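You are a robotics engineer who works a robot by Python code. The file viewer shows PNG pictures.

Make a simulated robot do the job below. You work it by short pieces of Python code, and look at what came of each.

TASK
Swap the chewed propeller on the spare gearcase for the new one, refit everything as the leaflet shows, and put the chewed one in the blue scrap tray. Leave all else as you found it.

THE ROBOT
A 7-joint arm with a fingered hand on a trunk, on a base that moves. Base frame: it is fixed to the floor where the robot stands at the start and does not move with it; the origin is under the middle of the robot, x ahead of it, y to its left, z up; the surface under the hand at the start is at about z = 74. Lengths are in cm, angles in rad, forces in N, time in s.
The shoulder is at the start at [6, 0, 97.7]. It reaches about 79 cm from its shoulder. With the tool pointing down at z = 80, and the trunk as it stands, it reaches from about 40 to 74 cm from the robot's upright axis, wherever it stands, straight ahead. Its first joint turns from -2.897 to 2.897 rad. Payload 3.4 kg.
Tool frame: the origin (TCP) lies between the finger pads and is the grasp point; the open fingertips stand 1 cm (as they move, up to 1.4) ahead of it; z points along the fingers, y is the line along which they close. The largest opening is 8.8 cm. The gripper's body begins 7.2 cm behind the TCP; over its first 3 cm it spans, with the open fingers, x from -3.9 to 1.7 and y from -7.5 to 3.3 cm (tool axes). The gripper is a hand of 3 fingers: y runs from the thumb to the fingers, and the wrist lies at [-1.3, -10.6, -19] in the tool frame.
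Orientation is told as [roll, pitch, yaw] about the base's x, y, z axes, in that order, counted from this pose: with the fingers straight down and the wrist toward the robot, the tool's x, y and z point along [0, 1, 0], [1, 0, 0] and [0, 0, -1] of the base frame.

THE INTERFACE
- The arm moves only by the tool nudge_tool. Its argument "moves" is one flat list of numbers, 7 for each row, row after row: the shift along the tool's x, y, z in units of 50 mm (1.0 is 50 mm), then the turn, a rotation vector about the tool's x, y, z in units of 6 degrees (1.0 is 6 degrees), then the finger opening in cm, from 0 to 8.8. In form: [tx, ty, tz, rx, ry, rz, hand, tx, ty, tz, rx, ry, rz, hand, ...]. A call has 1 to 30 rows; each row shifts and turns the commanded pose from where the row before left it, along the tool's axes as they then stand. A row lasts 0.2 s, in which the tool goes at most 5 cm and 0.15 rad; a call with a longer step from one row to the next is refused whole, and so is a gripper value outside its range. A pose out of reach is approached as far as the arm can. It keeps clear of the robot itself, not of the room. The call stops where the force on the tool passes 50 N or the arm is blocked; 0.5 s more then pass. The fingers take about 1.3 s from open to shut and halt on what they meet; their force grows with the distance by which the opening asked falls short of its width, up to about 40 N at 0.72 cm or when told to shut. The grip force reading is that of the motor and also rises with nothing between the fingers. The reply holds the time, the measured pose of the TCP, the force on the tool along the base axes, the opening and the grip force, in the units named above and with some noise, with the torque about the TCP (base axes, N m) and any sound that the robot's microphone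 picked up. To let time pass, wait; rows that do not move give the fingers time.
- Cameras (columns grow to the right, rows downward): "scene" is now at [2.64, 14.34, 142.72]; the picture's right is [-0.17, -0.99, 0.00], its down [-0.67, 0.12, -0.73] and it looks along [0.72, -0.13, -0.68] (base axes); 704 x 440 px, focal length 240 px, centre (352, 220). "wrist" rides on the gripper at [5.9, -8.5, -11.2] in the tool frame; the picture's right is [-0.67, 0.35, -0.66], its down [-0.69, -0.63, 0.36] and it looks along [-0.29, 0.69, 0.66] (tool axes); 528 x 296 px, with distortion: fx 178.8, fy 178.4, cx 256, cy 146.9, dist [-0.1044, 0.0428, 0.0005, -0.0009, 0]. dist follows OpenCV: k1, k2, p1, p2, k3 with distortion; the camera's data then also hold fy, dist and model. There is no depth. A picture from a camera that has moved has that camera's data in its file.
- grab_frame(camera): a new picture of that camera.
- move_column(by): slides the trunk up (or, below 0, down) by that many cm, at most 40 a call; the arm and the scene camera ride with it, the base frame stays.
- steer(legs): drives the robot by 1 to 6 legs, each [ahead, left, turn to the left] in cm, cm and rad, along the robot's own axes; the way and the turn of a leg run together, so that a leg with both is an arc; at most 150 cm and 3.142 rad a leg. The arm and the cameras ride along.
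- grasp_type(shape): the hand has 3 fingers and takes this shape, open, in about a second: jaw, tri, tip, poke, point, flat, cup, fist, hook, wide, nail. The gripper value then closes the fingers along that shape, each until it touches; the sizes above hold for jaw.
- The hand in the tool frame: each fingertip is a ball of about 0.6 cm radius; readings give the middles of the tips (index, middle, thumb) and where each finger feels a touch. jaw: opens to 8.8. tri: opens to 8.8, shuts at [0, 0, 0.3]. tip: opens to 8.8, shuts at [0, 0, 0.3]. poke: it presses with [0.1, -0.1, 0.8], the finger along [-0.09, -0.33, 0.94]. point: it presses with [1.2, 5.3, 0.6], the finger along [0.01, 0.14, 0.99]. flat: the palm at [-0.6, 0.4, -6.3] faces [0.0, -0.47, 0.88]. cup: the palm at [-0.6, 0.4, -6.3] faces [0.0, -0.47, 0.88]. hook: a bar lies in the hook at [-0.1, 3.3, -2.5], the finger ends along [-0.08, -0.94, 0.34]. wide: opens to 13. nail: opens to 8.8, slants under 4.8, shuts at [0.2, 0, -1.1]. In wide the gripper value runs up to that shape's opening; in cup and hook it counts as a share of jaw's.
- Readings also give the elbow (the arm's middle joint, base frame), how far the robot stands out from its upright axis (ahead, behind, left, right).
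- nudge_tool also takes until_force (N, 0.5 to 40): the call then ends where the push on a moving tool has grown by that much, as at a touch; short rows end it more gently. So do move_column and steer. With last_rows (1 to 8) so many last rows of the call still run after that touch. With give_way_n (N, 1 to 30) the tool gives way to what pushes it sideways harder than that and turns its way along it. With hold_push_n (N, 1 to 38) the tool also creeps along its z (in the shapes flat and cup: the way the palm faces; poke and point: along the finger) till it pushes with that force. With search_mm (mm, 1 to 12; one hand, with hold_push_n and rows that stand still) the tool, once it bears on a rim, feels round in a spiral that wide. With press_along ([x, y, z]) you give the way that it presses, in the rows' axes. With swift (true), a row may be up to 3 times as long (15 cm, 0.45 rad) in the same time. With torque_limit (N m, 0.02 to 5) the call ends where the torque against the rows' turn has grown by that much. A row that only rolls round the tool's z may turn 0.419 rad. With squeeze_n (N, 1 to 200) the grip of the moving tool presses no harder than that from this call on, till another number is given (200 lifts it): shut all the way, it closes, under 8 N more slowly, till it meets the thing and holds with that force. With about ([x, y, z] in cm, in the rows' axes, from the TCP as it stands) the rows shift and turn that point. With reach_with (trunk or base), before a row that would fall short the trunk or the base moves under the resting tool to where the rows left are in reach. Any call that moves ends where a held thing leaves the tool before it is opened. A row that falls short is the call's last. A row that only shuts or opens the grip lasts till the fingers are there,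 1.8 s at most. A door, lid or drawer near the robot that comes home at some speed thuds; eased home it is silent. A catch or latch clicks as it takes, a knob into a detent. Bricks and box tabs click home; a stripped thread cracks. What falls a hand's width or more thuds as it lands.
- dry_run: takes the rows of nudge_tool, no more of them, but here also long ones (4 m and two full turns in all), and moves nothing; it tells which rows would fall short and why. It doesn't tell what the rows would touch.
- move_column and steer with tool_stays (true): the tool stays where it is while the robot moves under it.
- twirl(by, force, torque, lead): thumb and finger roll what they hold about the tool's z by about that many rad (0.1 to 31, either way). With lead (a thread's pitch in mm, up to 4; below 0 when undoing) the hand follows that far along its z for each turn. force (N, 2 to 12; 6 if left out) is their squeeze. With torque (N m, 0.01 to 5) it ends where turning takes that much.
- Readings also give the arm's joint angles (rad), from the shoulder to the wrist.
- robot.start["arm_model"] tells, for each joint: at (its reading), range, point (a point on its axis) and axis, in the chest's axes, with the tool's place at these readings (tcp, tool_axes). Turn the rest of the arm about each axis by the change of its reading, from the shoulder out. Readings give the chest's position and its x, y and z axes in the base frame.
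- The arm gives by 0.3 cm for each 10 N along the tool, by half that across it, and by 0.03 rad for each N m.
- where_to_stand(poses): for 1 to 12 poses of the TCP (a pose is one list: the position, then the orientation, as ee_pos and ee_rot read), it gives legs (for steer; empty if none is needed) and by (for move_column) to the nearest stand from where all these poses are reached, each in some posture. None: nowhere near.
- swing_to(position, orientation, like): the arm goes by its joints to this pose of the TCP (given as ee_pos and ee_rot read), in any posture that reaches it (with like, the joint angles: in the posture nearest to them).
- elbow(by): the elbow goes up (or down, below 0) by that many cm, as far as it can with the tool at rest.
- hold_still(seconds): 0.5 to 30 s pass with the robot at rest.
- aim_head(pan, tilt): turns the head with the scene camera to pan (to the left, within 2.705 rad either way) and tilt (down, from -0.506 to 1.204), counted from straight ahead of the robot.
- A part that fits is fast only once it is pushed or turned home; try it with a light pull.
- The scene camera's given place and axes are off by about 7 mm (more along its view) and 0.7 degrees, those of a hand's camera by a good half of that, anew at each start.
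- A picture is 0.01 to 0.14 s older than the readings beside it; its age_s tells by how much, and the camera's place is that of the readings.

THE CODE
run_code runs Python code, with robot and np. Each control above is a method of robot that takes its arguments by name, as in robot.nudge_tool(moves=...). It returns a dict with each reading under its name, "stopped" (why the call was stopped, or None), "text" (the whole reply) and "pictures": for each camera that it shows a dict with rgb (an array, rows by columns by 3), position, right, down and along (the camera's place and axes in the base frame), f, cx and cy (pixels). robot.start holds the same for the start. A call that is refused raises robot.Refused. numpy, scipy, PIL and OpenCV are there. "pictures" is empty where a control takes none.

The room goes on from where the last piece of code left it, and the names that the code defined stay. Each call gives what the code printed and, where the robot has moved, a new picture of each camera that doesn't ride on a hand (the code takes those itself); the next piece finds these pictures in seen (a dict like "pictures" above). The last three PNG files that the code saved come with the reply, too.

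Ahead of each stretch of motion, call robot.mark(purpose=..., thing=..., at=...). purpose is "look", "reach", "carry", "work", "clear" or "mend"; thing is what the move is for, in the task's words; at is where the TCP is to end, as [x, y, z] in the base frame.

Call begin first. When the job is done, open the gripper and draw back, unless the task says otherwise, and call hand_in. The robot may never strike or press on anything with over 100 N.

Request:
begin()

```text
The code runs in /workdir/runs/start0.
clock: 0.0
ee_pos: [34.54, -9.34, 115.55]
ee_rot: [0.001, -0.002, 0.001]
force: [0.3, -0.3, -0.3]
moment: [0.01, -0.03, 0.02]
grip_width: 8.76
grasp_force: 0.1
shape: jaw
fingertips: [[0.47, 4.87, 0.22], [-0.92, 5.02, 0.31], [-0.01, -5.0, 0.12]]
joint angles: [0.194, -0.456, -0.204, 1.733, 0.159, 1.257, -0.408]
elbow: [-2.21, 1.02, 122.49]
trunk travel left (down, up): [-45.0, 14.0]
robot x, y, heading: [-0.06, -0.12, -0.0]
stands out: [40.9, 24.5, 23.9, 23.7]
chest position: [-0.16, 0.16, 97.69]
chest axes: [[1.0, 0.0, 0.0008], [0.0, 1.0, -0.0004], [-0.0008, 0.0004, 1.0]]
head pan, tilt: [-0.173, 0.75]
at 0 s; pictures: scene
```

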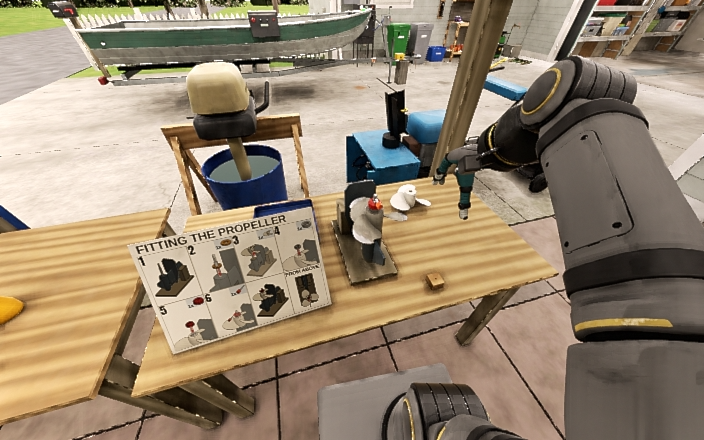

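```python
import numpy as np, cv2
from PIL import Image
print(robot.start.keys())
print(robot.start['text'])
print(robot.start['arm_model'])
p=robot.start['pictures']
for k,v in p.items():
    print(k,{a:(b if a!='rgb' else b.shape) for a,b in v.items()})
def crop(img,x0,y0,x1,y1,s,name):
    c=img[y0:y1,x0:x1]
    Image.fromarray(np.ascontiguousarray(c)).resize((int(c.shape[1]*s),int(c.shape[0]*s)),Image.LANCZOS).save(name)
img=p['scene']['rgb']
crop(img,120,195,340,365,6,'a.png')
crop(img,320,165,470,305,8,'b.png')
r=robot.grab_frame(camera='wrist')
print(r['text'])
Image.fromarray(r['pictures']['wrist']['rgb']).resize((1056,592),Image.LANCZOS).save('c.png')
```

```text
dict_keys(['stopped', 'text', 'clock', 'ee_pos', 'ee_rot', 'force', 'moment', 'grip_width', 'grasp_force', 'shape', 'fingertips', 'joint angles', 'elbow', 'trunk travel left (down, up)', 'robot x, y, heading', 'stands out', 'chest position', 'chest axes', 'head pan, tilt', 'pictures', 'arm_model'])
clock: 0.0
ee_pos: [34.54, -9.34, 115.55]
ee_rot: [0.001, -0.002, 0.001]
force: [0.3, -0.3, -0.3]
moment: [0.01, -0.03, 0.02]
grip_width: 8.76
grasp_force: 0.1
shape: jaw
fingertips: [[0.47, 4.87, 0.22], [-0.92, 5.02, 0.31], [-0.01, -5.0, 0.12]]
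joint angles: [0.194, -0.456, -0.204, 1.733, 0.159, 1.257, -0.408]
elbow: [-2.21, 1.02, 122.49]
trunk travel left (down, up): [-45.0, 14.0]
robot x, y, heading: [-0.06, -0.12, -0.0]
stands out: [40.9, 24.5, 23.9, 23.7]
chest position: [-0.16, 0.16, 97.69]
chest axes: [[1.0, 0.0, 0.0008], [0.0, 1.0, -0.0004], [-0.0008, 0.0004, 1.0]]
head pan, tilt: [-0.173, 0.75]
{'at': [0.19391, -0.45483, -0.20508, 1.73364, 0.1583, 1.25699, -0.40858], 'range': [[-2.86234, 2.86234], [-1.46608, 2.05949], [-2.56563, 2.56563], [0.03491, 2.56563], [-2.86234, 2.86234], [-2.00713, 2.00713], [-3.00197, 3.00197]], 'point': [[6.07, -0.04, -15.32], [6.08, -0.04, 0.03], [2.72, 0.62, 7.05], [-2.31, 0.89, 24.9], [5.47, -2.79, 30.94], [24.12, -10.78, 36.81], [28.33, -10.78, 31.22]], 'axis': [[-0.0008, 0.0004, -1.0], [0.1927, 0.9813, 0.0003], [-0.4304, 0.0843, 0.8987], [0.3682, 0.9254, 0.0896], [0.883, -0.3782, 0.278], [0.3177, 0.9175, 0.2393], [0.6012, 0.0002, -0.7991]], 'slides': [False, False, False, False, False, False, False], 'tcp': [34.7, -9.51, 17.82], 'tool_axes': [[0.0001, 1.0, 0.0004], [1.0, -0.0001, -0.0007], [-0.0007, 0.0004, -1.0]]}
scene {'position': array([  2.64,  14.34, 142.72]), 'right': array([-1.713e-01, -9.852e-01,  3.000e-04]), 'down': array([-0.6711,  0.1164, -0.7321]), 'along': array([ 0.7213, -0.1256, -0.6812]), 'f': 239.9, 'cx': 352.0, 'cy': 220.0, 'age_s': 0.013, 'rgb': (440, 704, 3)}
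wrist {'position': array([ 26.01,  -3.43, 126.69]), 'right': array([ 0.3475, -0.6693,  0.6567]), 'down': array([-0.6301, -0.6853, -0.365 ]), 'along': array([ 0.6944, -0.287 , -0.6599]), 'f': 178.8, 'cx': 256.0, 'cy': 146.9, 'fy': 178.4, 'dist': array([-0.1044,  0.0428,  0.0005, -0.0009,  0.    ]), 'model': 'radial', 'age_s': 0.041, 'rgb': (296, 528, 3)}
taken
at 0 s; pictures: a.png, b.png, c.png
```

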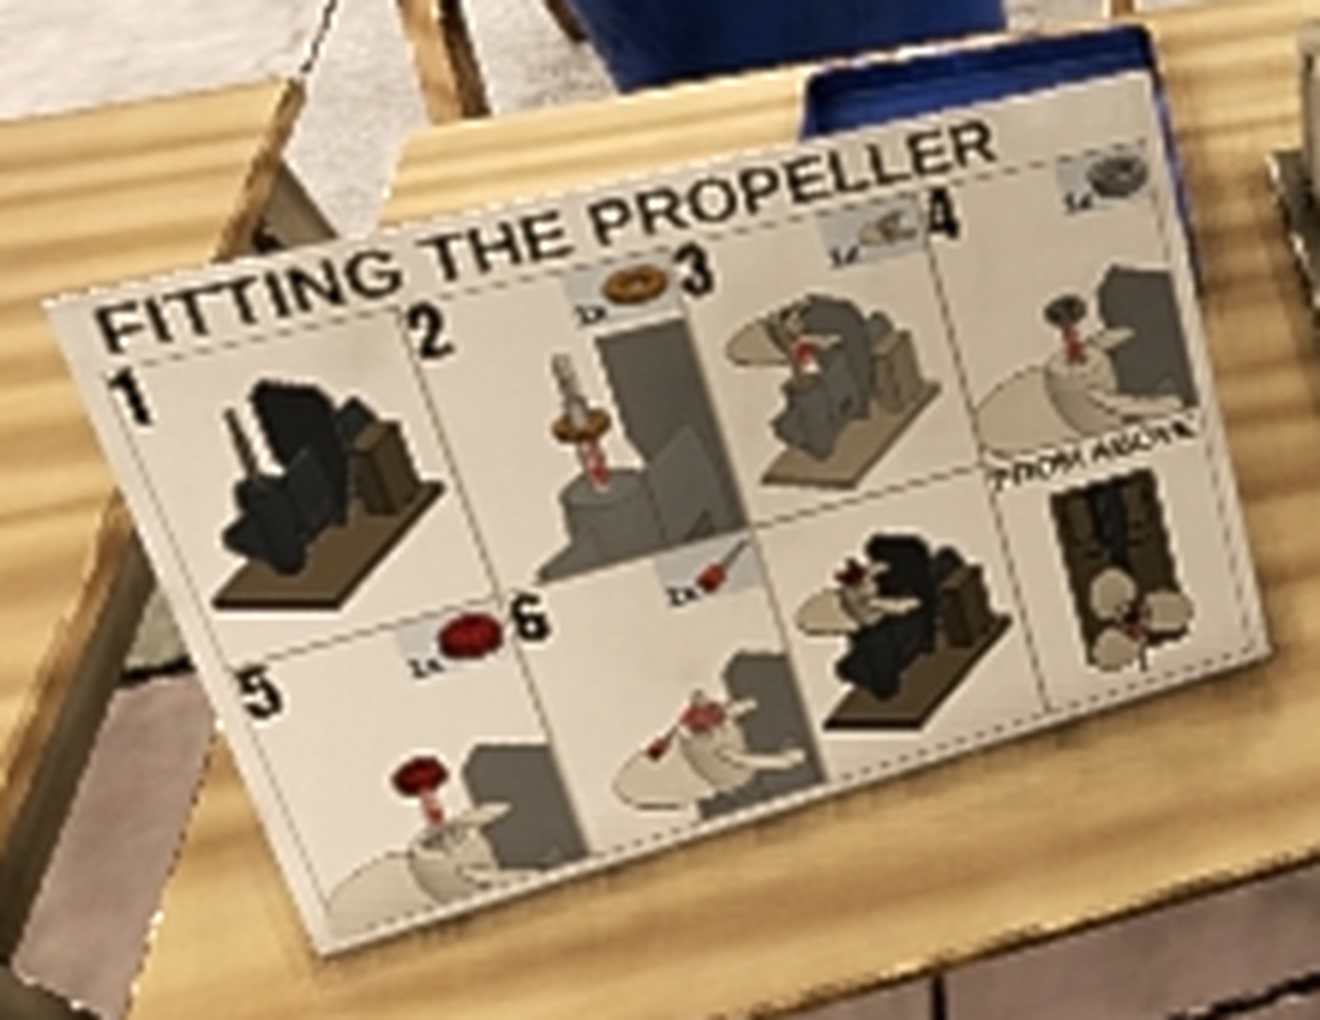

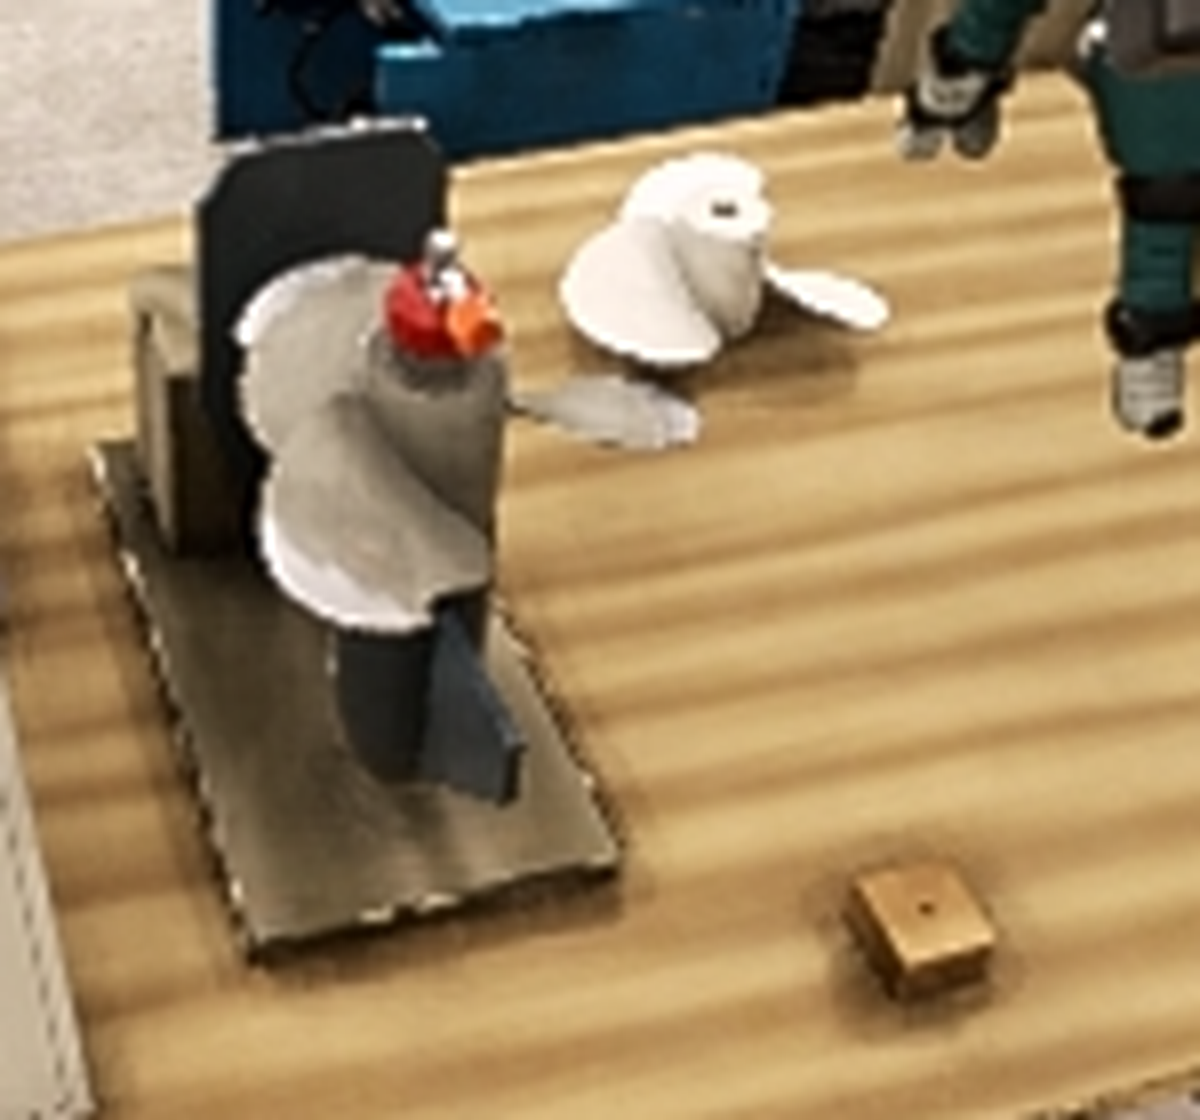

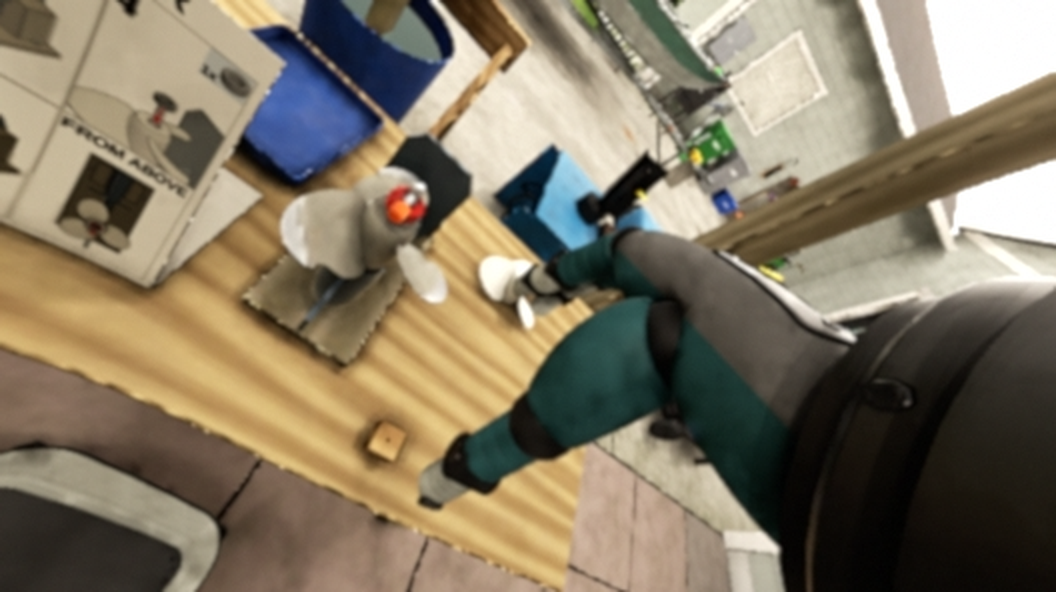

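```python
from scipy.spatial.transform import Rotation as Rot
def ray(cam,u,v):
    if 'dist' in cam and cam.get('dist') is not None:
        K=np.array([[cam['f'],0,cam['cx']],[0,cam.get('fy',cam['f']),cam['cy']],[0,0,1]])
        x,y=cv2.undistortPointsIter(np.array([[[u,v]]],float),K,np.array(cam['dist']),None,None,(cv2.TERM_CRITERIA_COUNT|cv2.TERM_CRITERIA_EPS,100,1e-9))[0,0]
    else:
        x,y=(u-cam['cx'])/cam['f'],(v-cam['cy'])/cam['f']
    d=np.array(cam['right'])*x+np.array(cam['down'])*y+np.array(cam['along'])
    return np.array(cam['position'],float),d/np.linalg.norm(d)
def onz(cam,u,v,z):
    o,d=ray(cam,u,v); return o+d*(z-o[2])/d[2]
def proj(cam,P):
    P=np.atleast_2d(np.array(P,float))-cam['position']
    x=P@cam['right']/(P@cam['along']); y=P@cam['down']/(P@cam['along'])
    if cam.get('dist') is not None:
        k1,k2,p1,p2,k3=cam['dist']; r2=x*x+y*y; f=1+k1*r2+k2*r2**2+k3*r2**3
        x,y=x*f+2*p1*x*y+p2*(r2+2*x*x), y*f+p1*(r2+2*y*y)+2*p2*x*y
    return np.c_[cam['cx']+cam['f']*x,cam['cy']+cam.get('fy',cam['f'])*y]
def tri(obs):
    A=np.zeros((3,3));b=np.zeros(3);rs=[]
    for cam,u,v in obs:
        o,d=ray(cam,u,v);M=np.eye(3)-np.outer(d,d);A+=M;b+=M@o;rs.append((o,M))
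    P=np.linalg.solve(A,b)
    return P,[round(float(np.linalg.norm(M@(P-o))),2) for o,M in rs]
def avg(camera,n=8):
    fr=[robot.grab_frame(camera=camera)['pictures'][camera] for i in range(n)]
    c=dict(fr[-1]); c['rgb']=np.mean([f['rgb'].astype(float) for f in fr],0).round().astype(np.uint8)
    for k in ['position','right','down','along']:
        c[k]=np.mean([f[k] for f in fr],0)
    c['std']=np.std([f['rgb'].astype(float) for f in fr],0).mean()
    return c
def zoom(cam,x0,y0,x1,y1,s,name,pts=None,grid=10,gamma=1.0):
    img=cam['rgb']
    x0=max(0,int(x0));y0=max(0,int(y0));x1=min(img.shape[1],int(x1));y1=min(img.shape[0],int(y1))
    c=np.ascontiguousarray(img[y0:y1,x0:x1])
    if gamma!=1: c=(255*(c/255.)**gamma).astype(np.uint8)
    c=cv2.resize(c,None,fx=s,fy=s,interpolation=cv2.INTER_CUBIC)
    if grid:
        for x in range((x0//grid+1)*grid,x1,grid):
            X=int((x-x0+.5)*s); cv2.line(c,(X,0),(X,8),(0,255,0),1); cv2.putText(c,str(x),(X-12,20),0,.4,(0,255,0),1)
        for y in range((y0//grid+1)*grid,y1,grid):
            Y=int((y-y0+.5)*s); cv2.line(c,(0,Y),(8,Y),(0,255,0),1); cv2.putText(c,str(y),(10,Y+4),0,.4,(0,255,0),1)
    if pts is not None:
        for u,v in np.atleast_2d(pts):
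            cv2.circle(c,(int((u-x0+.5)*s),int((v-y0+.5)*s)),2,(0,255,255),-1)
    Image.fromarray(c).save(name)
S0=avg('scene',12); W0=avg('wrist',12)
print(S0['std'],W0['std'])
zoom(S0,345,180,415,250,14,'a.png')
zoom(W0,130,55,250,190,8,'b.png')
zoom(W0,0,0,150,150,7,'c.png')
print(tri([(S0,435.3,278),(W0,193.5,219.5)]))
print(tri([(S0,374.6,195),(W0,210.5,93.5)]))
for u,v in [(351,285),(397,274),(331,221),(135,395),(558,273),(183,225),(452,174),(174,354),(331,304),(408,205)]:
    print(u,v,onz(S0,u,v,74).round(1))
```

```text
0.7209465931342303 5.554238118260193
(array([ 40.26000079, -18.8418304 ,  78.04845817]), [0.06, 0.06])
(array([ 51.55854994,  -0.35511384, 104.10347643]), [0.36, 0.36])
351 285 [44.8  7.3 74. ]
397 274 [46.4 -8.7 74. ]
331 221 [76.3 10.4 74. ]
135 395 [24.5 62.4 74. ]
558 273 [ 37.4 -62.8  74. ]
183 225 [84.3 70.7 74. ]
452 174 [101.6 -56.7  74. ]
174 354 [32.5 56.6 74. ]
331 304 [39.4 14.4 74. ]
408 205 [ 80.9 -24.9  74. ]
at 0 s; pictures: a.png, b.png, c.png
```

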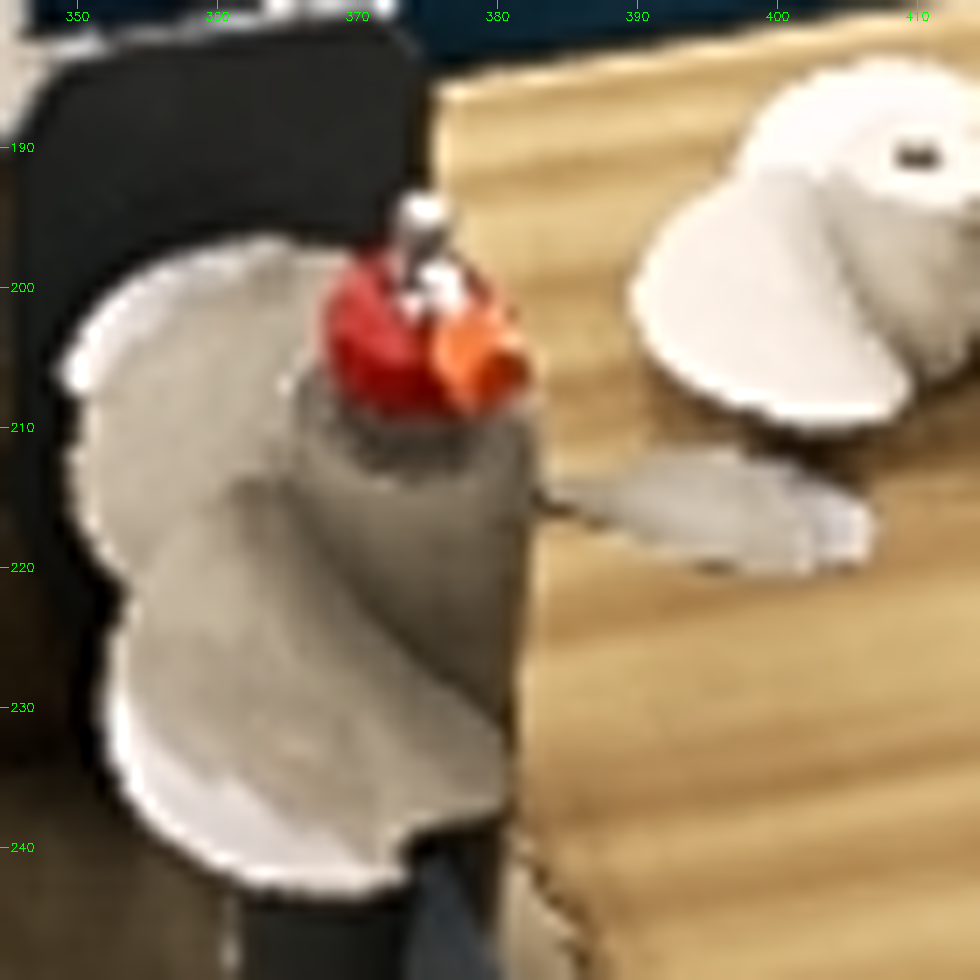

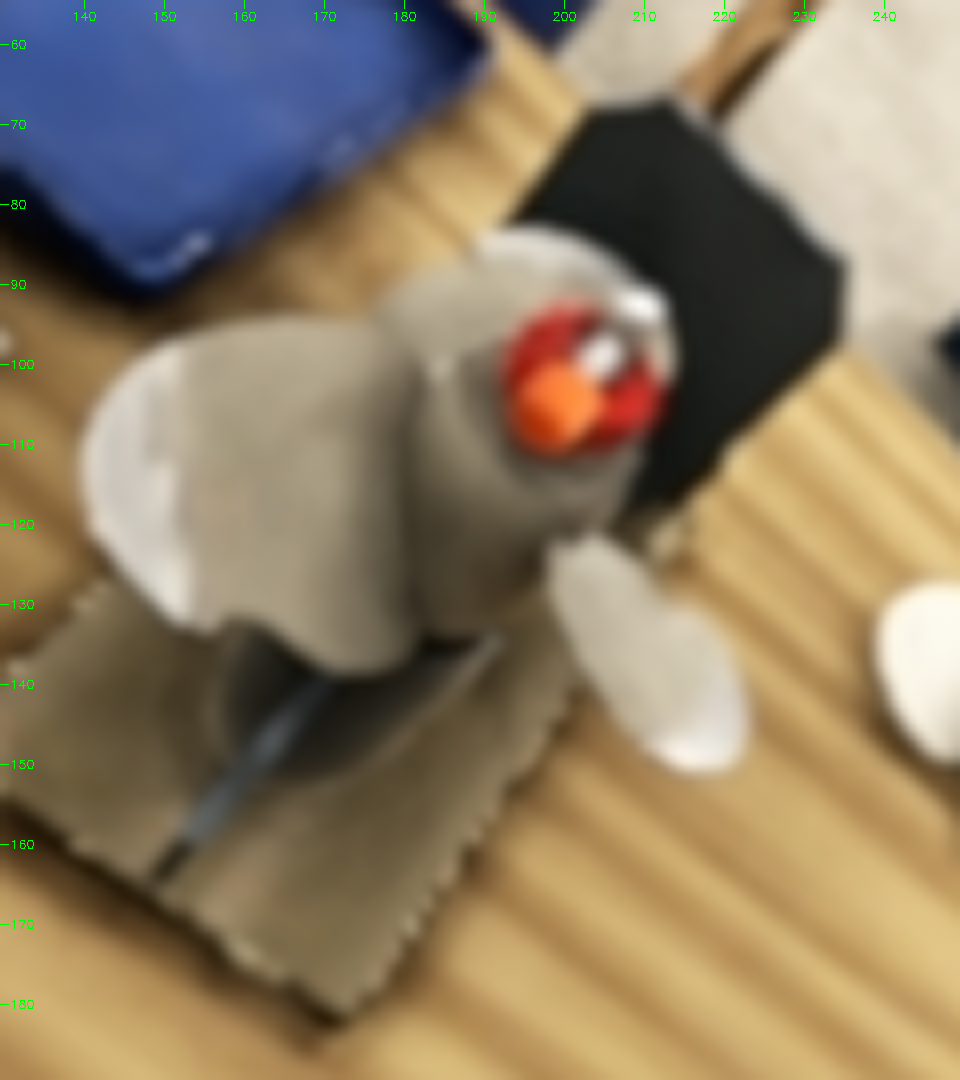

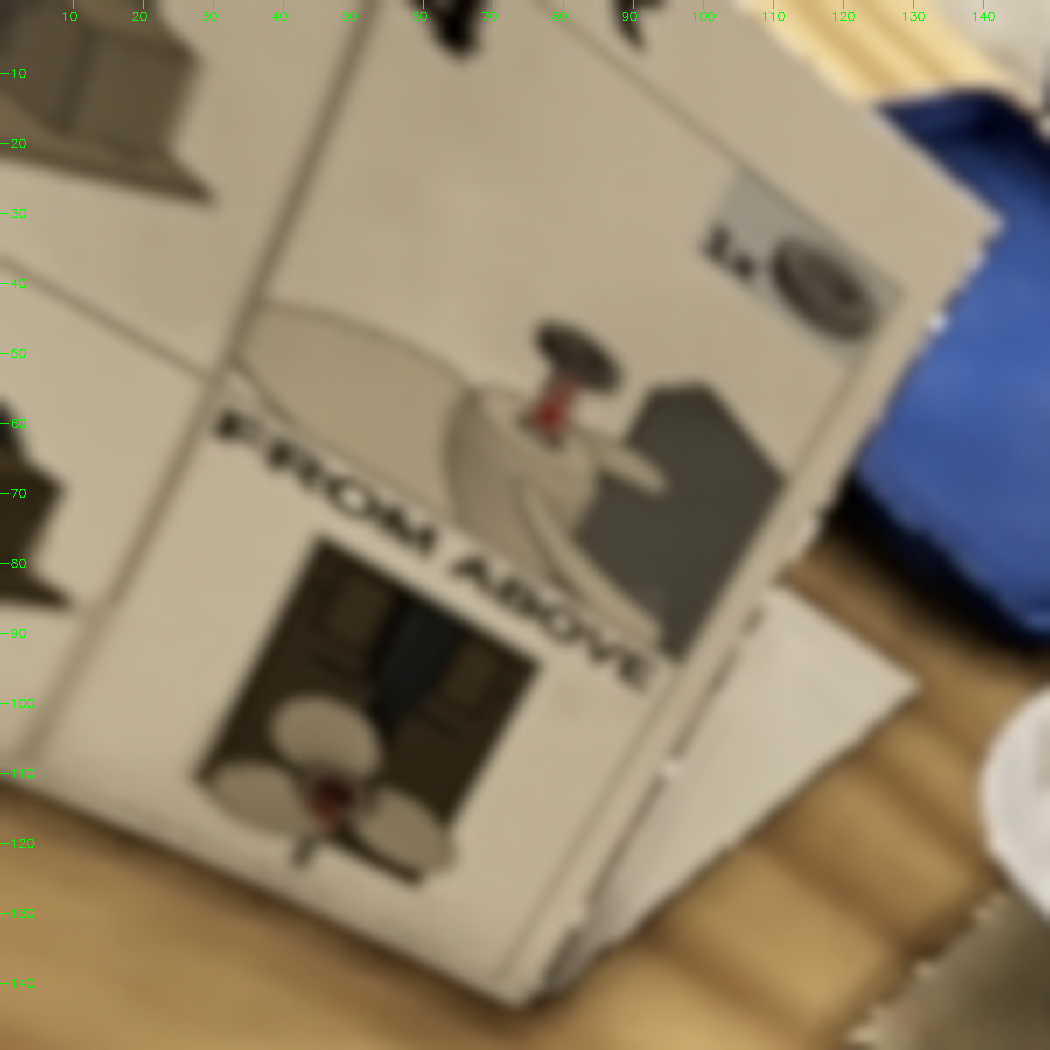

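```python
for n,a,b in [('shaft top',(374.7,194.5),(209.5,92.8)),('pin shine',(375.7,199.5),(204.7,99)),('handle mid',(378.5,205),(199,105.5)),('handle end',(380,206.5),(197.5,108)),('nut',(374.3,203),(202.5,102)),('blade tip',(405.5,217.5),(218,149)),('notch',(373,239),(158,132)),('base corner R',(397,272.5),(172,181)),('base corner L',(351.5,283),(122.5,148.5))]:
    print(n,tri([(S0,*a),(W0,*b)]))
zoom(S0,385,175,440,220,18,'a.png')
zoom(S0,415,262,455,300,22,'b.png')
zoom(W0,100,0,290,260,4,'c.png',grid=20)
```

```text
shaft top (array([ 50.94162275,  -0.21216057, 104.6774447 ]), [0.41, 0.41])
pin shine (array([ 50.04240646,  -0.36396454, 103.6768092 ]), [0.44, 0.44])
handle mid (array([ 48.00178011,  -0.59470237, 103.5351299 ]), [0.37, 0.37])
handle end (array([ 47.20011457,  -0.767517  , 103.6888383 ]), [0.36, 0.36])
nut (array([ 50.8511949 ,  -0.30774041, 101.89731093]), [0.43, 0.43])
blade tip (array([48.0743198 , -8.71664693, 98.08467824]), [0.26, 0.26])
notch (array([43.31391195,  1.39917946, 96.15650905]), [0.43, 0.43])
base corner R (array([45.49068416, -8.19400602, 76.21604937]), [0.02, 0.02])
base corner L (array([44.59502975,  6.92976789, 75.01522794]), [0.35, 0.35])
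at 0 s; pictures: a.png, b.png, c.png
```

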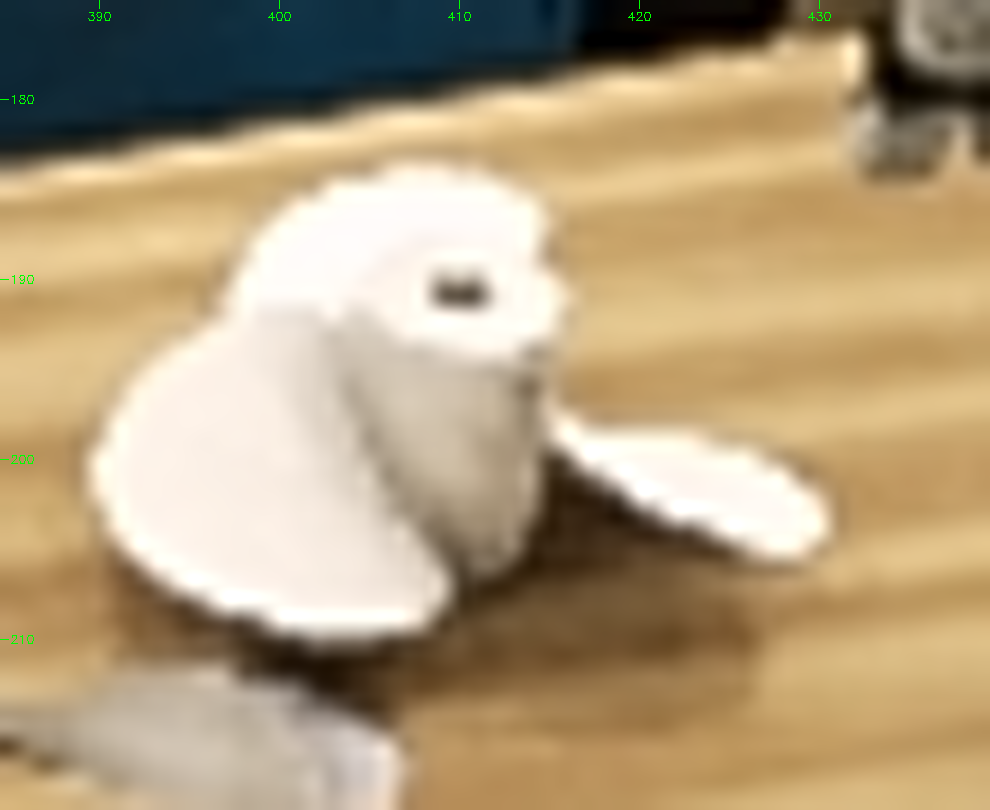

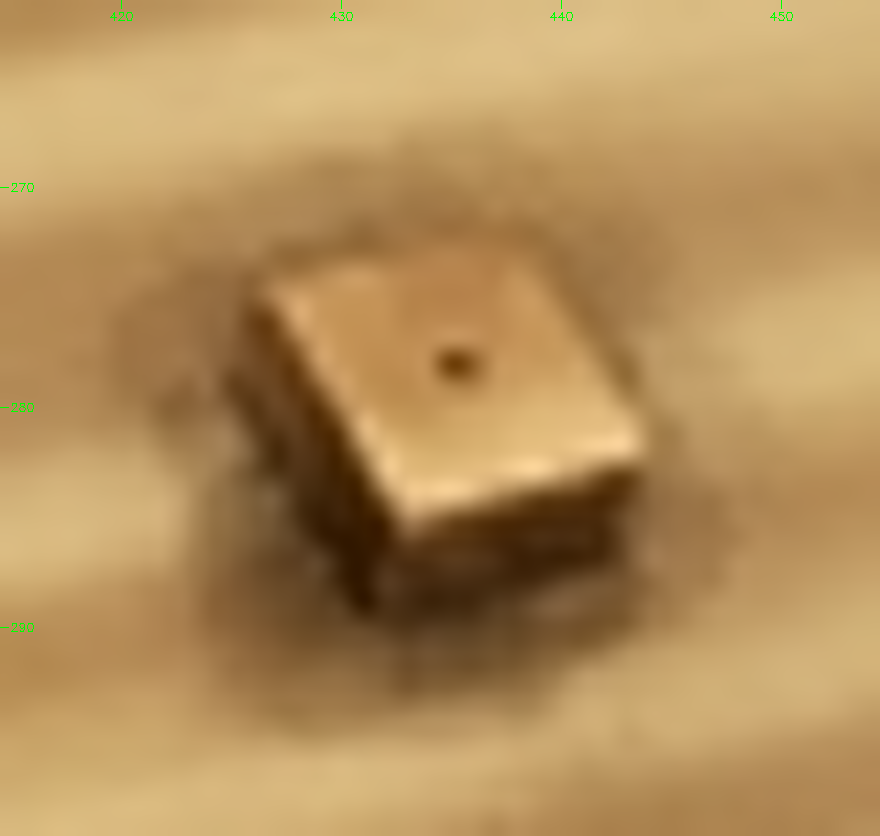

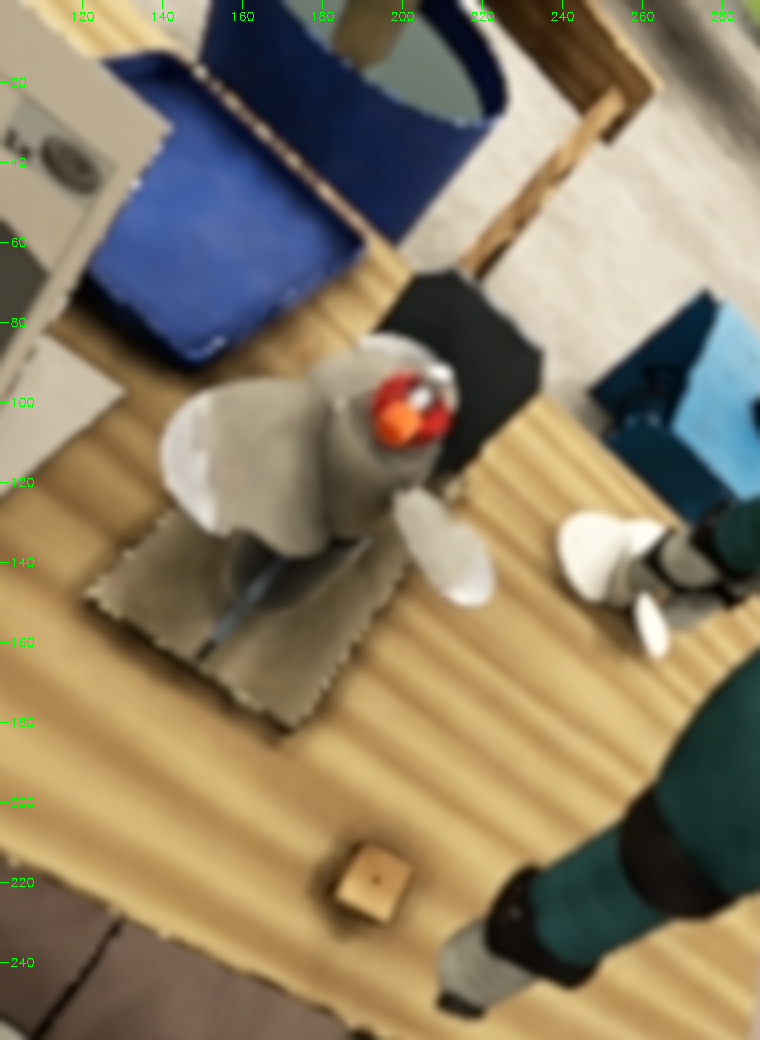

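```python
from scipy.spatial.transform import Slerp
R0=np.array([[0,1,0],[1,0,0],[0,0,-1.]]).T
def Rof(e): return Rot.from_euler('xyz',e).as_matrix()@R0
def eof(R): return Rot.from_matrix(R@R0.T).as_euler('xyz')
def Rz(a): return Rot.from_euler('z',a).as_matrix()
def Rdown(yaw): return Rz(yaw)@R0
def Rhor(head,tilt=0.0):
    z=np.array([np.cos(head)*np.cos(tilt),np.sin(head)*np.cos(tilt),-np.sin(tilt)])
    y=np.array([np.sin(head),-np.cos(head),0]); x=np.cross(y,z)
    return np.c_[x,y,z]
def state(n=6):
    rs=[robot.grab_frame(camera='wrist') for i in range(n)]
    return rs
r=robot.grab_frame(camera='wrist'); print(r.keys())
def rows_for(p0,Ra,wps,g0,vmax=4.0,wmax=0.13,ease=True):
    """wps: list of (pos,R,grip); a smooth run through them"""
    P=[np.array(p0,float)]+[np.array(w[0],float) for w in wps]
    Rs=[Ra]+[w[1] for w in wps]; G=[g0]+[w[2] for w in wps]
    c=[max(np.linalg.norm(P[i+1]-P[i])/vmax,Rot.from_matrix(Rs[i].T@Rs[i+1]).magnitude()/wmax,1e-3) for i in range(len(wps))]
    s=np.r_[0,np.cumsum(c)]; T=s[-1]
    if ease and T>1.5:
        n=int(np.ceil(T+1.0)); w=np.ones(n); w[0]=w[-1]=0.5
        if n>=3 and T/w.sum()>1.0: n+=1; w=np.ones(n); w[0]=w[-1]=0.5
    else:
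        n=max(1,int(np.ceil(T))); w=np.ones(n)
    t=np.minimum(np.cumsum(w)/w.sum()*T,T)
    sl=Slerp(s,Rot.from_matrix(np.array(Rs)))
    pts=np.array([[np.interp(x,s,[p[k] for p in P]) for k in range(3)] for x in t])
    if len(wps)>1 and n>3:
        q=np.vstack([P[0],pts]); q[1:-1]=0.25*q[:-2]+0.5*q[1:-1]+0.25*q[2:]; pts=q[1:]
    rows=[];pp,Rp=P[0],Ra
    for x,p in zip(t,pts):
        R=sl(x).as_matrix()
        rows.append(list(Rp.T@(p-pp)/5)+list(Rot.from_matrix(Rp.T@R).as_rotvec()/np.radians(6))+[float(np.interp(x,s,G))])
        pp,Rp=p,R
    return rows
def flat(rows): return [float(x) for r in rows for x in r]
p0=np.array(robot.start['ee_pos']);Ra=Rof(robot.start['ee_rot'])
Rp=Rhor(np.radians(7))
rows=rows_for(p0,Ra,[([40,-1.6,104.0],Rp,4.0)],8.8)
print(len(rows))
print(robot.dry_run(moves=flat(rows))['text'])
rows=rows_for(p0,Ra,[([40,-1.6,104.0],Rp,4.0),([48,-0.6,103.6],Rp,4.0)],8.8)
print(robot.dry_run(moves=flat(rows))['text'])
print('leaflet TR',tri([(S0,311.5,206.7),(W0,142.5,31.5)]))
print('tray far R',tri([(S0,311,199.5),(W0,191,59)]))
print('tray far L',tri([(S0,254.5,206),(W0,140,13)]))
print('tray near R',onz(W0,148,90,77))
print('new prop tip',tri([(S0,429.5,204.5),(W0,264,163)]))
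for z in (80,81,82): print(onz(S0,410,190.7,z))
print('plate top',tri([(S0,373,179.5),(W0,235,87)]),tri([(S0,349,184),(W0,214,67)]))
```

```text
dict_keys(['stopped', 'text', 'taken', 'pictures'])
17
would fall short: row 5, 6, 7, 8, 9, 10, 11, 12, 13, 14, 15, 16, 17 (row 5: the arm would meet the robot's body; short by 0.8 cm and 0.105 rad; the last pose is in reach with the trunk moved by -15.0 cm; with reach_with the robot looks for a place from which the rows are in reach)
fingertips at the last pose, as now bent (base frame): [[40.8, -6.6, 104.5], [41.0, -6.7, 103.1], [39.6, 3.2, 104.0]]
would fall short: row 5, 6, 7, 8, 9, 10, 11, 12, 13, 14, 15, 16, 17, 18, 19 (row 5: the arm would meet the robot's body; short by 0.8 cm and 0.105 rad; another posture of the arm reaches the last pose; with reach_with the robot looks for a place from which the rows are in reach)
fingertips at the last pose, as now bent (base frame): [[48.8, -5.6, 104.0], [48.9, -5.7, 102.6], [47.5, 4.2, 103.5]]
leaflet TR (array([ 54.22028217,  16.53768442, 100.30263463]), [0.35, 0.35])
tray far R (array([85.43640414, 17.66670001, 78.8274721 ]), [0.39, 0.39])
tray far L (array([85.34957686, 41.07196044, 77.51852817]), [1.26, 1.26])
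tray near R [61.79459151 15.49186787 77.        ]
new prop tip (array([ 69.11589113, -28.20571226,  83.11872076]), [0.22, 0.22])
[ 83.39401672 -25.72759247  80.        ]
[ 82.10648457 -25.08875968  81.        ]
[ 80.81895241 -24.4499269   82.        ]
plate top (array([ 61.38178757,  -2.3565473 , 102.21372953]), [0.45, 0.45]) (array([64.06341365,  4.53623299, 99.67524113]), [0.38, 0.38])
at 0 s; pictures: scene
```

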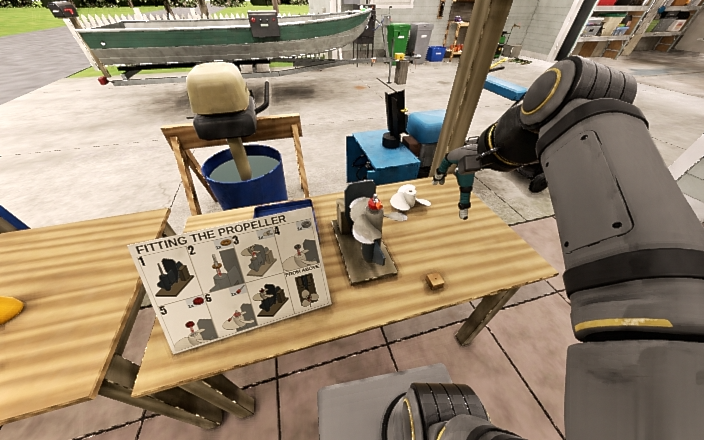

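```python
AM=robot.start['arm_model']
def fk(q):
    T=np.eye(4);pts=[]
    for i in range(7):
        a=np.array(AM['axis'][i]);a/=np.linalg.norm(a);p=np.array(AM['point'][i])
        pts.append((T@np.r_[p,1])[:3])
        M=np.eye(4);M[:3,:3]=Rot.from_rotvec(a*(q[i]-AM['at'][i])).as_matrix();M[:3,3]=p-M[:3,:3]@p
        T=T@M
    return (T@np.r_[AM['tcp'],1])[:3],T[:3,:3]@np.array(AM['tool_axes']).T,np.array(pts)
def short(t): return t.split('\n')[0][:230]
for dx,dy,dz in [(0,0,10),(0,0,15),(0,0,20),(8,0,0),(12,0,0),(0,-10,0),(0,-10,10),(0,-20,0),(5,0,10)]:
    d=np.array([dx,dy,dz])
    rows=rows_for(p0,Ra,[(d+[43,-1.2,104.0],Rp,4.0),(d+[48,-0.6,103.6],Rp,4.0),(d+[41,-1.5,103.6],Rp,4.0)],8.8)
    print(dx,dy,dz,len(rows),short(robot.dry_run(moves=flat(rows))['text']))
for tl in (15,30,45):
    Rt=Rhor(np.radians(7),np.radians(tl))
    rows=rows_for(p0,Ra,[([44,-1.2,106.0],Rt,4.0),([48,-0.6,103.6],Rt,4.0),([41,-1.5,103.6],Rt,4.0)],8.8)
    print(tl,len(rows),short(robot.dry_run(moves=flat(rows))['text']))
def pose(p,R): return list(map(float,p))+list(map(float,eof(R)))
print(robot.where_to_stand(poses=[pose([48,-.6,103.6],Rp),pose([41,-1.5,103.6],Rp),pose([40.3,-18.8,80],R0),pose([51,-.3,102],R0)])['text'])
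print(robot.where_to_stand(poses=[pose([81,-25,81],R0),pose([73,28,82],R0),pose([51,-.3,112],R0)])['text'])
```

```text
0 0 10 20 would fall short: row 14, 19, 20 (row 14: joint 4 at its end (1 is at the shoulder); short by 0.4 cm and 0.07 rad; the last pose is in reach with the trunk moved by -5.0 cm; with reach_with the robot looks for a place from which t
0 0 15 20 would fall short: row 6, 7, 8, 9, 10, 11, 12, 13, 14, 15, 16, 17 (row 6: the arm would meet the robot's body; short by 0.7 cm and 0.122 rad; another posture of the arm reaches the last pose; with reach_with the robot looks for a p
0 0 20 20 would fall short: row 6, 7, 8, 9, 10, 11, 12, 13, 14, 15, 16, 17 (row 6: the arm would meet the robot's body; short by 0.7 cm and 0.105 rad; another posture of the arm reaches the last pose; with reach_with the robot looks for a p
8 0 0 20 would fall short: row 8, 9, 10, 11, 12, 13, 14, 15, 16, 19, 20 (row 8: the arm would meet the robot's body; short by 1.4 cm and 0.122 rad; another posture of the arm reaches the last pose; with reach_with the robot looks for a pla
12 0 0 20 every row is in reach
0 -10 0 20 would fall short: row 7, 8, 9, 10, 11, 12, 13, 14, 15, 16, 19, 20 (row 7: the arm would meet the robot's body; short by 0.8 cm and 0.122 rad; the last pose is in reach with the trunk moved by -15.0 cm; with reach_with the robot lo
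0 -10 10 20 would fall short: row 19, 20 (row 19: joint 4 at its end (1 is at the shoulder); short by 0.6 cm and 0.0 rad; the last pose is in reach with the trunk moved by -5.0 cm; with reach_with the robot looks for a place from which the ro
0 -20 0 20 would fall short: row 14, 15, 16, 19, 20 (row 14: joint 4 at its end (1 is at the shoulder); short by 0.8 cm and 0.105 rad; the last pose is in reach with the trunk moved by -10.0 cm; with reach_with the robot looks for a place fr
5 0 10 20 would fall short: row 7, 8, 9, 10, 11, 12, 13, 14, 15, 16, 17, 18, 19, 20 (row 7: the arm would meet the robot's body; short by 0.8 cm and 0.087 rad; another posture of the arm reaches the last pose; with reach_with the robot look
15 19 would fall short: row 5, 6, 7, 8, 9, 10, 11, 12, 13, 14, 15 (row 5: the arm would meet the robot's body; short by 1.0 cm and 0.122 rad; the last pose is in reach with the trunk moved by -10.0 cm; with reach_with the robot looks fo
30 18 would fall short: row 6, 7, 8, 9, 10, 11, 12, 13, 14, 15, 16 (row 6: the arm would meet the robot's body; short by 1.0 cm and 0.105 rad; the last pose is in reach with the trunk moved by -5.0 cm; with reach_with the robot looks fo
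45 17 would fall short: row 8, 9, 10, 11, 12, 13, 16, 17 (row 8: the arm would meet the robot's body; short by 0.5 cm and 0.052 rad; another posture of the arm reaches the last pose; with reach_with the robot looks for a place from whic
legs: [[-7.5, 0.0, 0.0]]
by: 10.0
legs: [[22.5, -15.0, 0.0], [0.0, 0.0, 0.262]]
by: 10.0
at 0 s; pictures: scene
```

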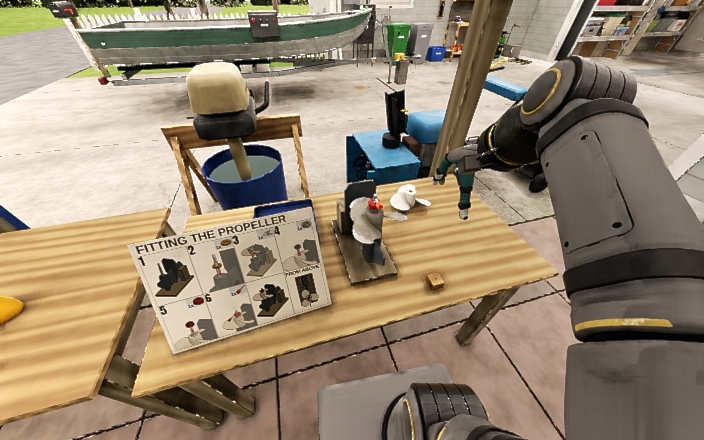

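```python
LAST=[robot.start]
def show(r,keys=('clock','ee_pos','ee_rot','force','moment','grip_width','grasp_force','fingertips','joint angles','robot x, y, heading')):
    print('stopped:',r['stopped']); print(r['text'])
def cur():
    r=LAST[0]; return np.array(r['ee_pos'],float),Rof(r['ee_rot'])
CMD={'g':8.8}
def go(wps,vmax=4.0,wmax=0.13,start=None,tail=0,check=True,verbose=True,**kw):
    p,R=cur() if start is None else start
    rows=rows_for(p,R,wps,CMD['g'],vmax,wmax)
    rows+= [[0]*6+[wps[-1][2]]]*tail
    assert len(rows)<=30,len(rows)
    if check:
        t=robot.dry_run(moves=flat(rows))['text']
        if not t.startswith('every row'):
            print('NOT RUN',t); return None
    r=robot.nudge_tool(moves=flat(rows),**kw); LAST[0]=r; CMD['g']=wps[-1][2]
    if verbose: show(r)
    return r
robot.mark(purpose='reach',thing='cross pin on the propeller shaft',at=[41.5,-1.5,103.8])
r=robot.steer(legs=[[-14,0,0]]); LAST[0]=r; show(r)
r=go([([41.5,-1.5,103.8],Rp,4.0)])
if r:
    W1=avg('wrist',12); S1=avg('scene',4)
    zoom(W1,0,0,528,296,2.5,'a.png',grid=20)
```

```text
stopped: None
clock: 1.6
ee_pos: [20.75, -9.28, 115.48]
ee_rot: [0.0, -0.002, 0.001]
force: [0.3, 0.3, 0.6]
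moment: [-0.05, -0.03, 0.02]
grip_width: 8.77
grasp_force: 0.1
shape: jaw
fingertips: [[0.47, 4.87, 0.22], [-0.92, 5.02, 0.31], [-0.01, -5.0, 0.12]]
joint angles: [0.194, -0.457, -0.204, 1.735, 0.157, 1.255, -0.408]
elbow: [-16.14, 1.09, 122.38]
trunk travel left (down, up): [-45.0, 14.0]
robot x, y, heading: [-13.73, -0.02, 0.001]
stands out: [40.9, 26.1, 23.9, 23.8]
chest position: [-13.86, -0.12, 97.63]
chest axes: [[1.0, 0.0, 0.001], [0.0, 1.0, -0.0004], [-0.001, 0.0004, 1.0]]
head pan, tilt: [-0.173, 0.75]
stopped: None
clock: 6.2
ee_pos: [41.53, -1.67, 103.89]
ee_rot: [1.569, 0.004, -1.447]
force: [-0.3, 0.7, 0.0]
moment: [0.0, 0.02, -0.01]
grip_width: 4.07
grasp_force: 0.1
shape: jaw
fingertips: [[0.54, 2.63, 0.36], [-0.92, 2.54, 0.3], [-0.01, -2.7, 0.17]]
joint angles: [-0.723, 0.129, -0.518, 2.283, 0.911, -1.0, 1.052]
elbow: [-2.04, 2.93, 122.95]
joints allow a turn about the tool's z of: [1.222, -5.411]
trunk travel left (down, up): [-45.0, 14.0]
robot x, y, heading: [-13.72, -0.02, 0.001]
stands out: [56.8, 26.1, 23.9, 23.8]
chest position: [-13.84, 0.02, 97.68]
chest axes: [[1.0, 0.0, 0.0004], [0.0, 1.0, -0.0006], [-0.0004, 0.0006, 1.0]]
head pan, tilt: [-0.173, 0.75]
at 6 s; pictures: scene, a.png
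```

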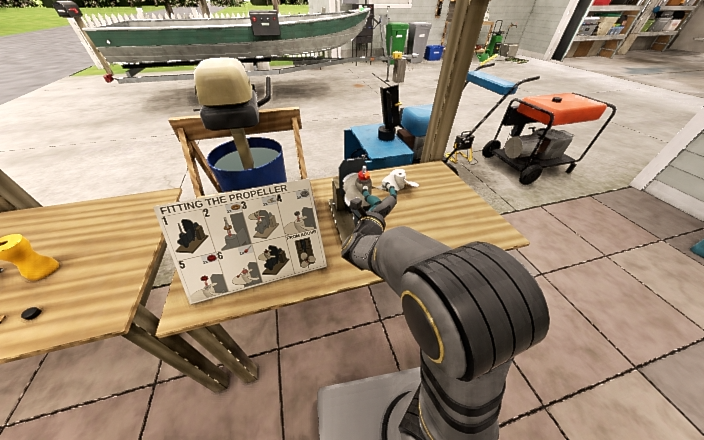

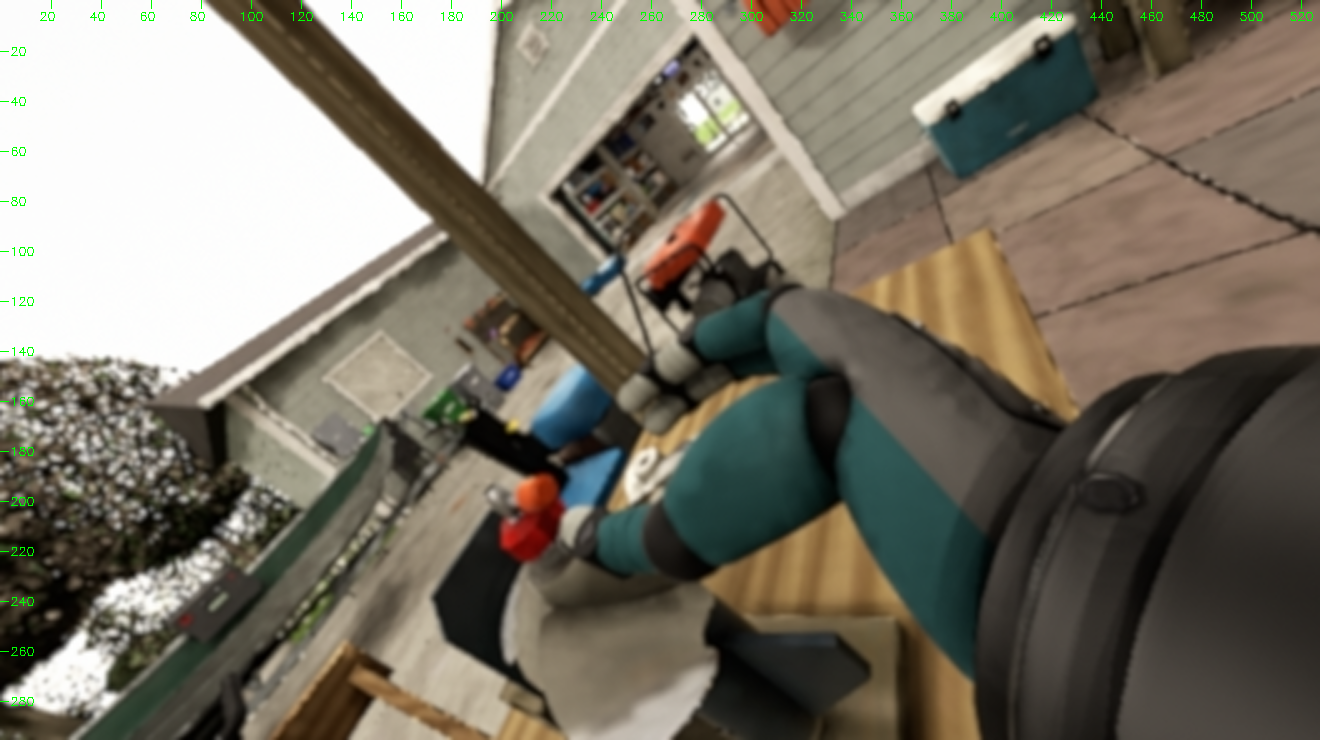

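```python
def sharpen(img,sig=1.2,it=15):
    f=(img.astype(np.float32)/255.)**2.2+1e-4; u=f.copy()
    for i in range(it):
        u=u*cv2.GaussianBlur(f/np.maximum(cv2.GaussianBlur(u,(0,0),sig),1e-5),(0,0),sig)
    return (np.clip(u,0,1)**(1/2.2)*255).astype(np.uint8)
def view(cam,T,span=10,size=900,up=(0,0,1),sharp=0,gamma=1.0):
    T=np.array(T,float);o=np.array(cam['position'],float);a=T-o;D=np.linalg.norm(a);a/=D
    rt=np.cross(a,up);rt/=np.linalg.norm(rt);dn=np.cross(a,rt)
    f=size*D/span;c=(size-1)/2
    U,V=np.meshgrid(np.arange(size),np.arange(size))
    P=o+a+((U-c)/f).reshape(-1,1)*rt+((V-c)/f).reshape(-1,1)*dn
    uv=proj(cam,P).astype(np.float32)
    img=cam['rgb'] if not sharp else sharpen(cam['rgb'],1.2,sharp)
    if gamma!=1: img=(255*(img/255.)**gamma).astype(np.uint8)
    out=cv2.remap(img,uv[:,0].reshape(size,size),uv[:,1].reshape(size,size),cv2.INTER_CUBIC)
    return dict(rgb=out,position=o,right=rt,down=dn,along=a,f=f,cx=c,cy=c)
def draw(v,name=None,curves=(),pts=(),ticks=True):
    c=v['rgb'].copy()
    for cu in curves:
        col=(0,255,0)
        if isinstance(cu,tuple): cu,col=cu
        cv2.polylines(c,[(proj(v,cu)*16).astype(np.int32)],False,col,1,cv2.LINE_AA,4)
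    for p in pts:
        u=proj(v,p)[0]; cv2.drawMarker(c,(int(round(u[0])),int(round(u[1]))),(0,255,255),cv2.MARKER_CROSS,12,1)
    if ticks:
        for x in range(100,c.shape[1],100):
            cv2.line(c,(x,0),(x,8),(0,255,0),1); cv2.putText(c,str(x),(x-12,20),0,.4,(0,255,0),1)
            cv2.line(c,(0,x),(8,x),(0,255,0),1); cv2.putText(c,str(x),(10,x+4),0,.4,(0,255,0),1)
    if name: Image.fromarray(c).save(name)
    return c
def circ(c,r,n=(0,0,1)):
    n=np.array(n,float);n/=np.linalg.norm(n);a=np.cross(n,[0,1,0] if abs(n[1])<.9 else [1,0,0]);a/=np.linalg.norm(a);b=np.cross(n,a)
    t=np.linspace(0,2*np.pi,49)[:,None];return np.array(c)+r*(np.cos(t)*a+np.sin(t)*b)
T=[49.5,-.5,103]
V1=view(W1,T,10,900,sharp=20); V0=view(W0,T,10,900,sharp=20); VS0=view(S0,T,10,900); VS1=view(S1,T,10,900)
draw(V1,'a.png'); draw(V0,'b.png')
Image.fromarray(np.hstack([draw(VS0),draw(VS1)])).save('c.png')
print(W1['position'],S1['position'])
```

```text
[ 29.33   5.52 109.83] [-11.09  14.36 142.71]
at 6 s; pictures: a.png, b.png, c.png
```

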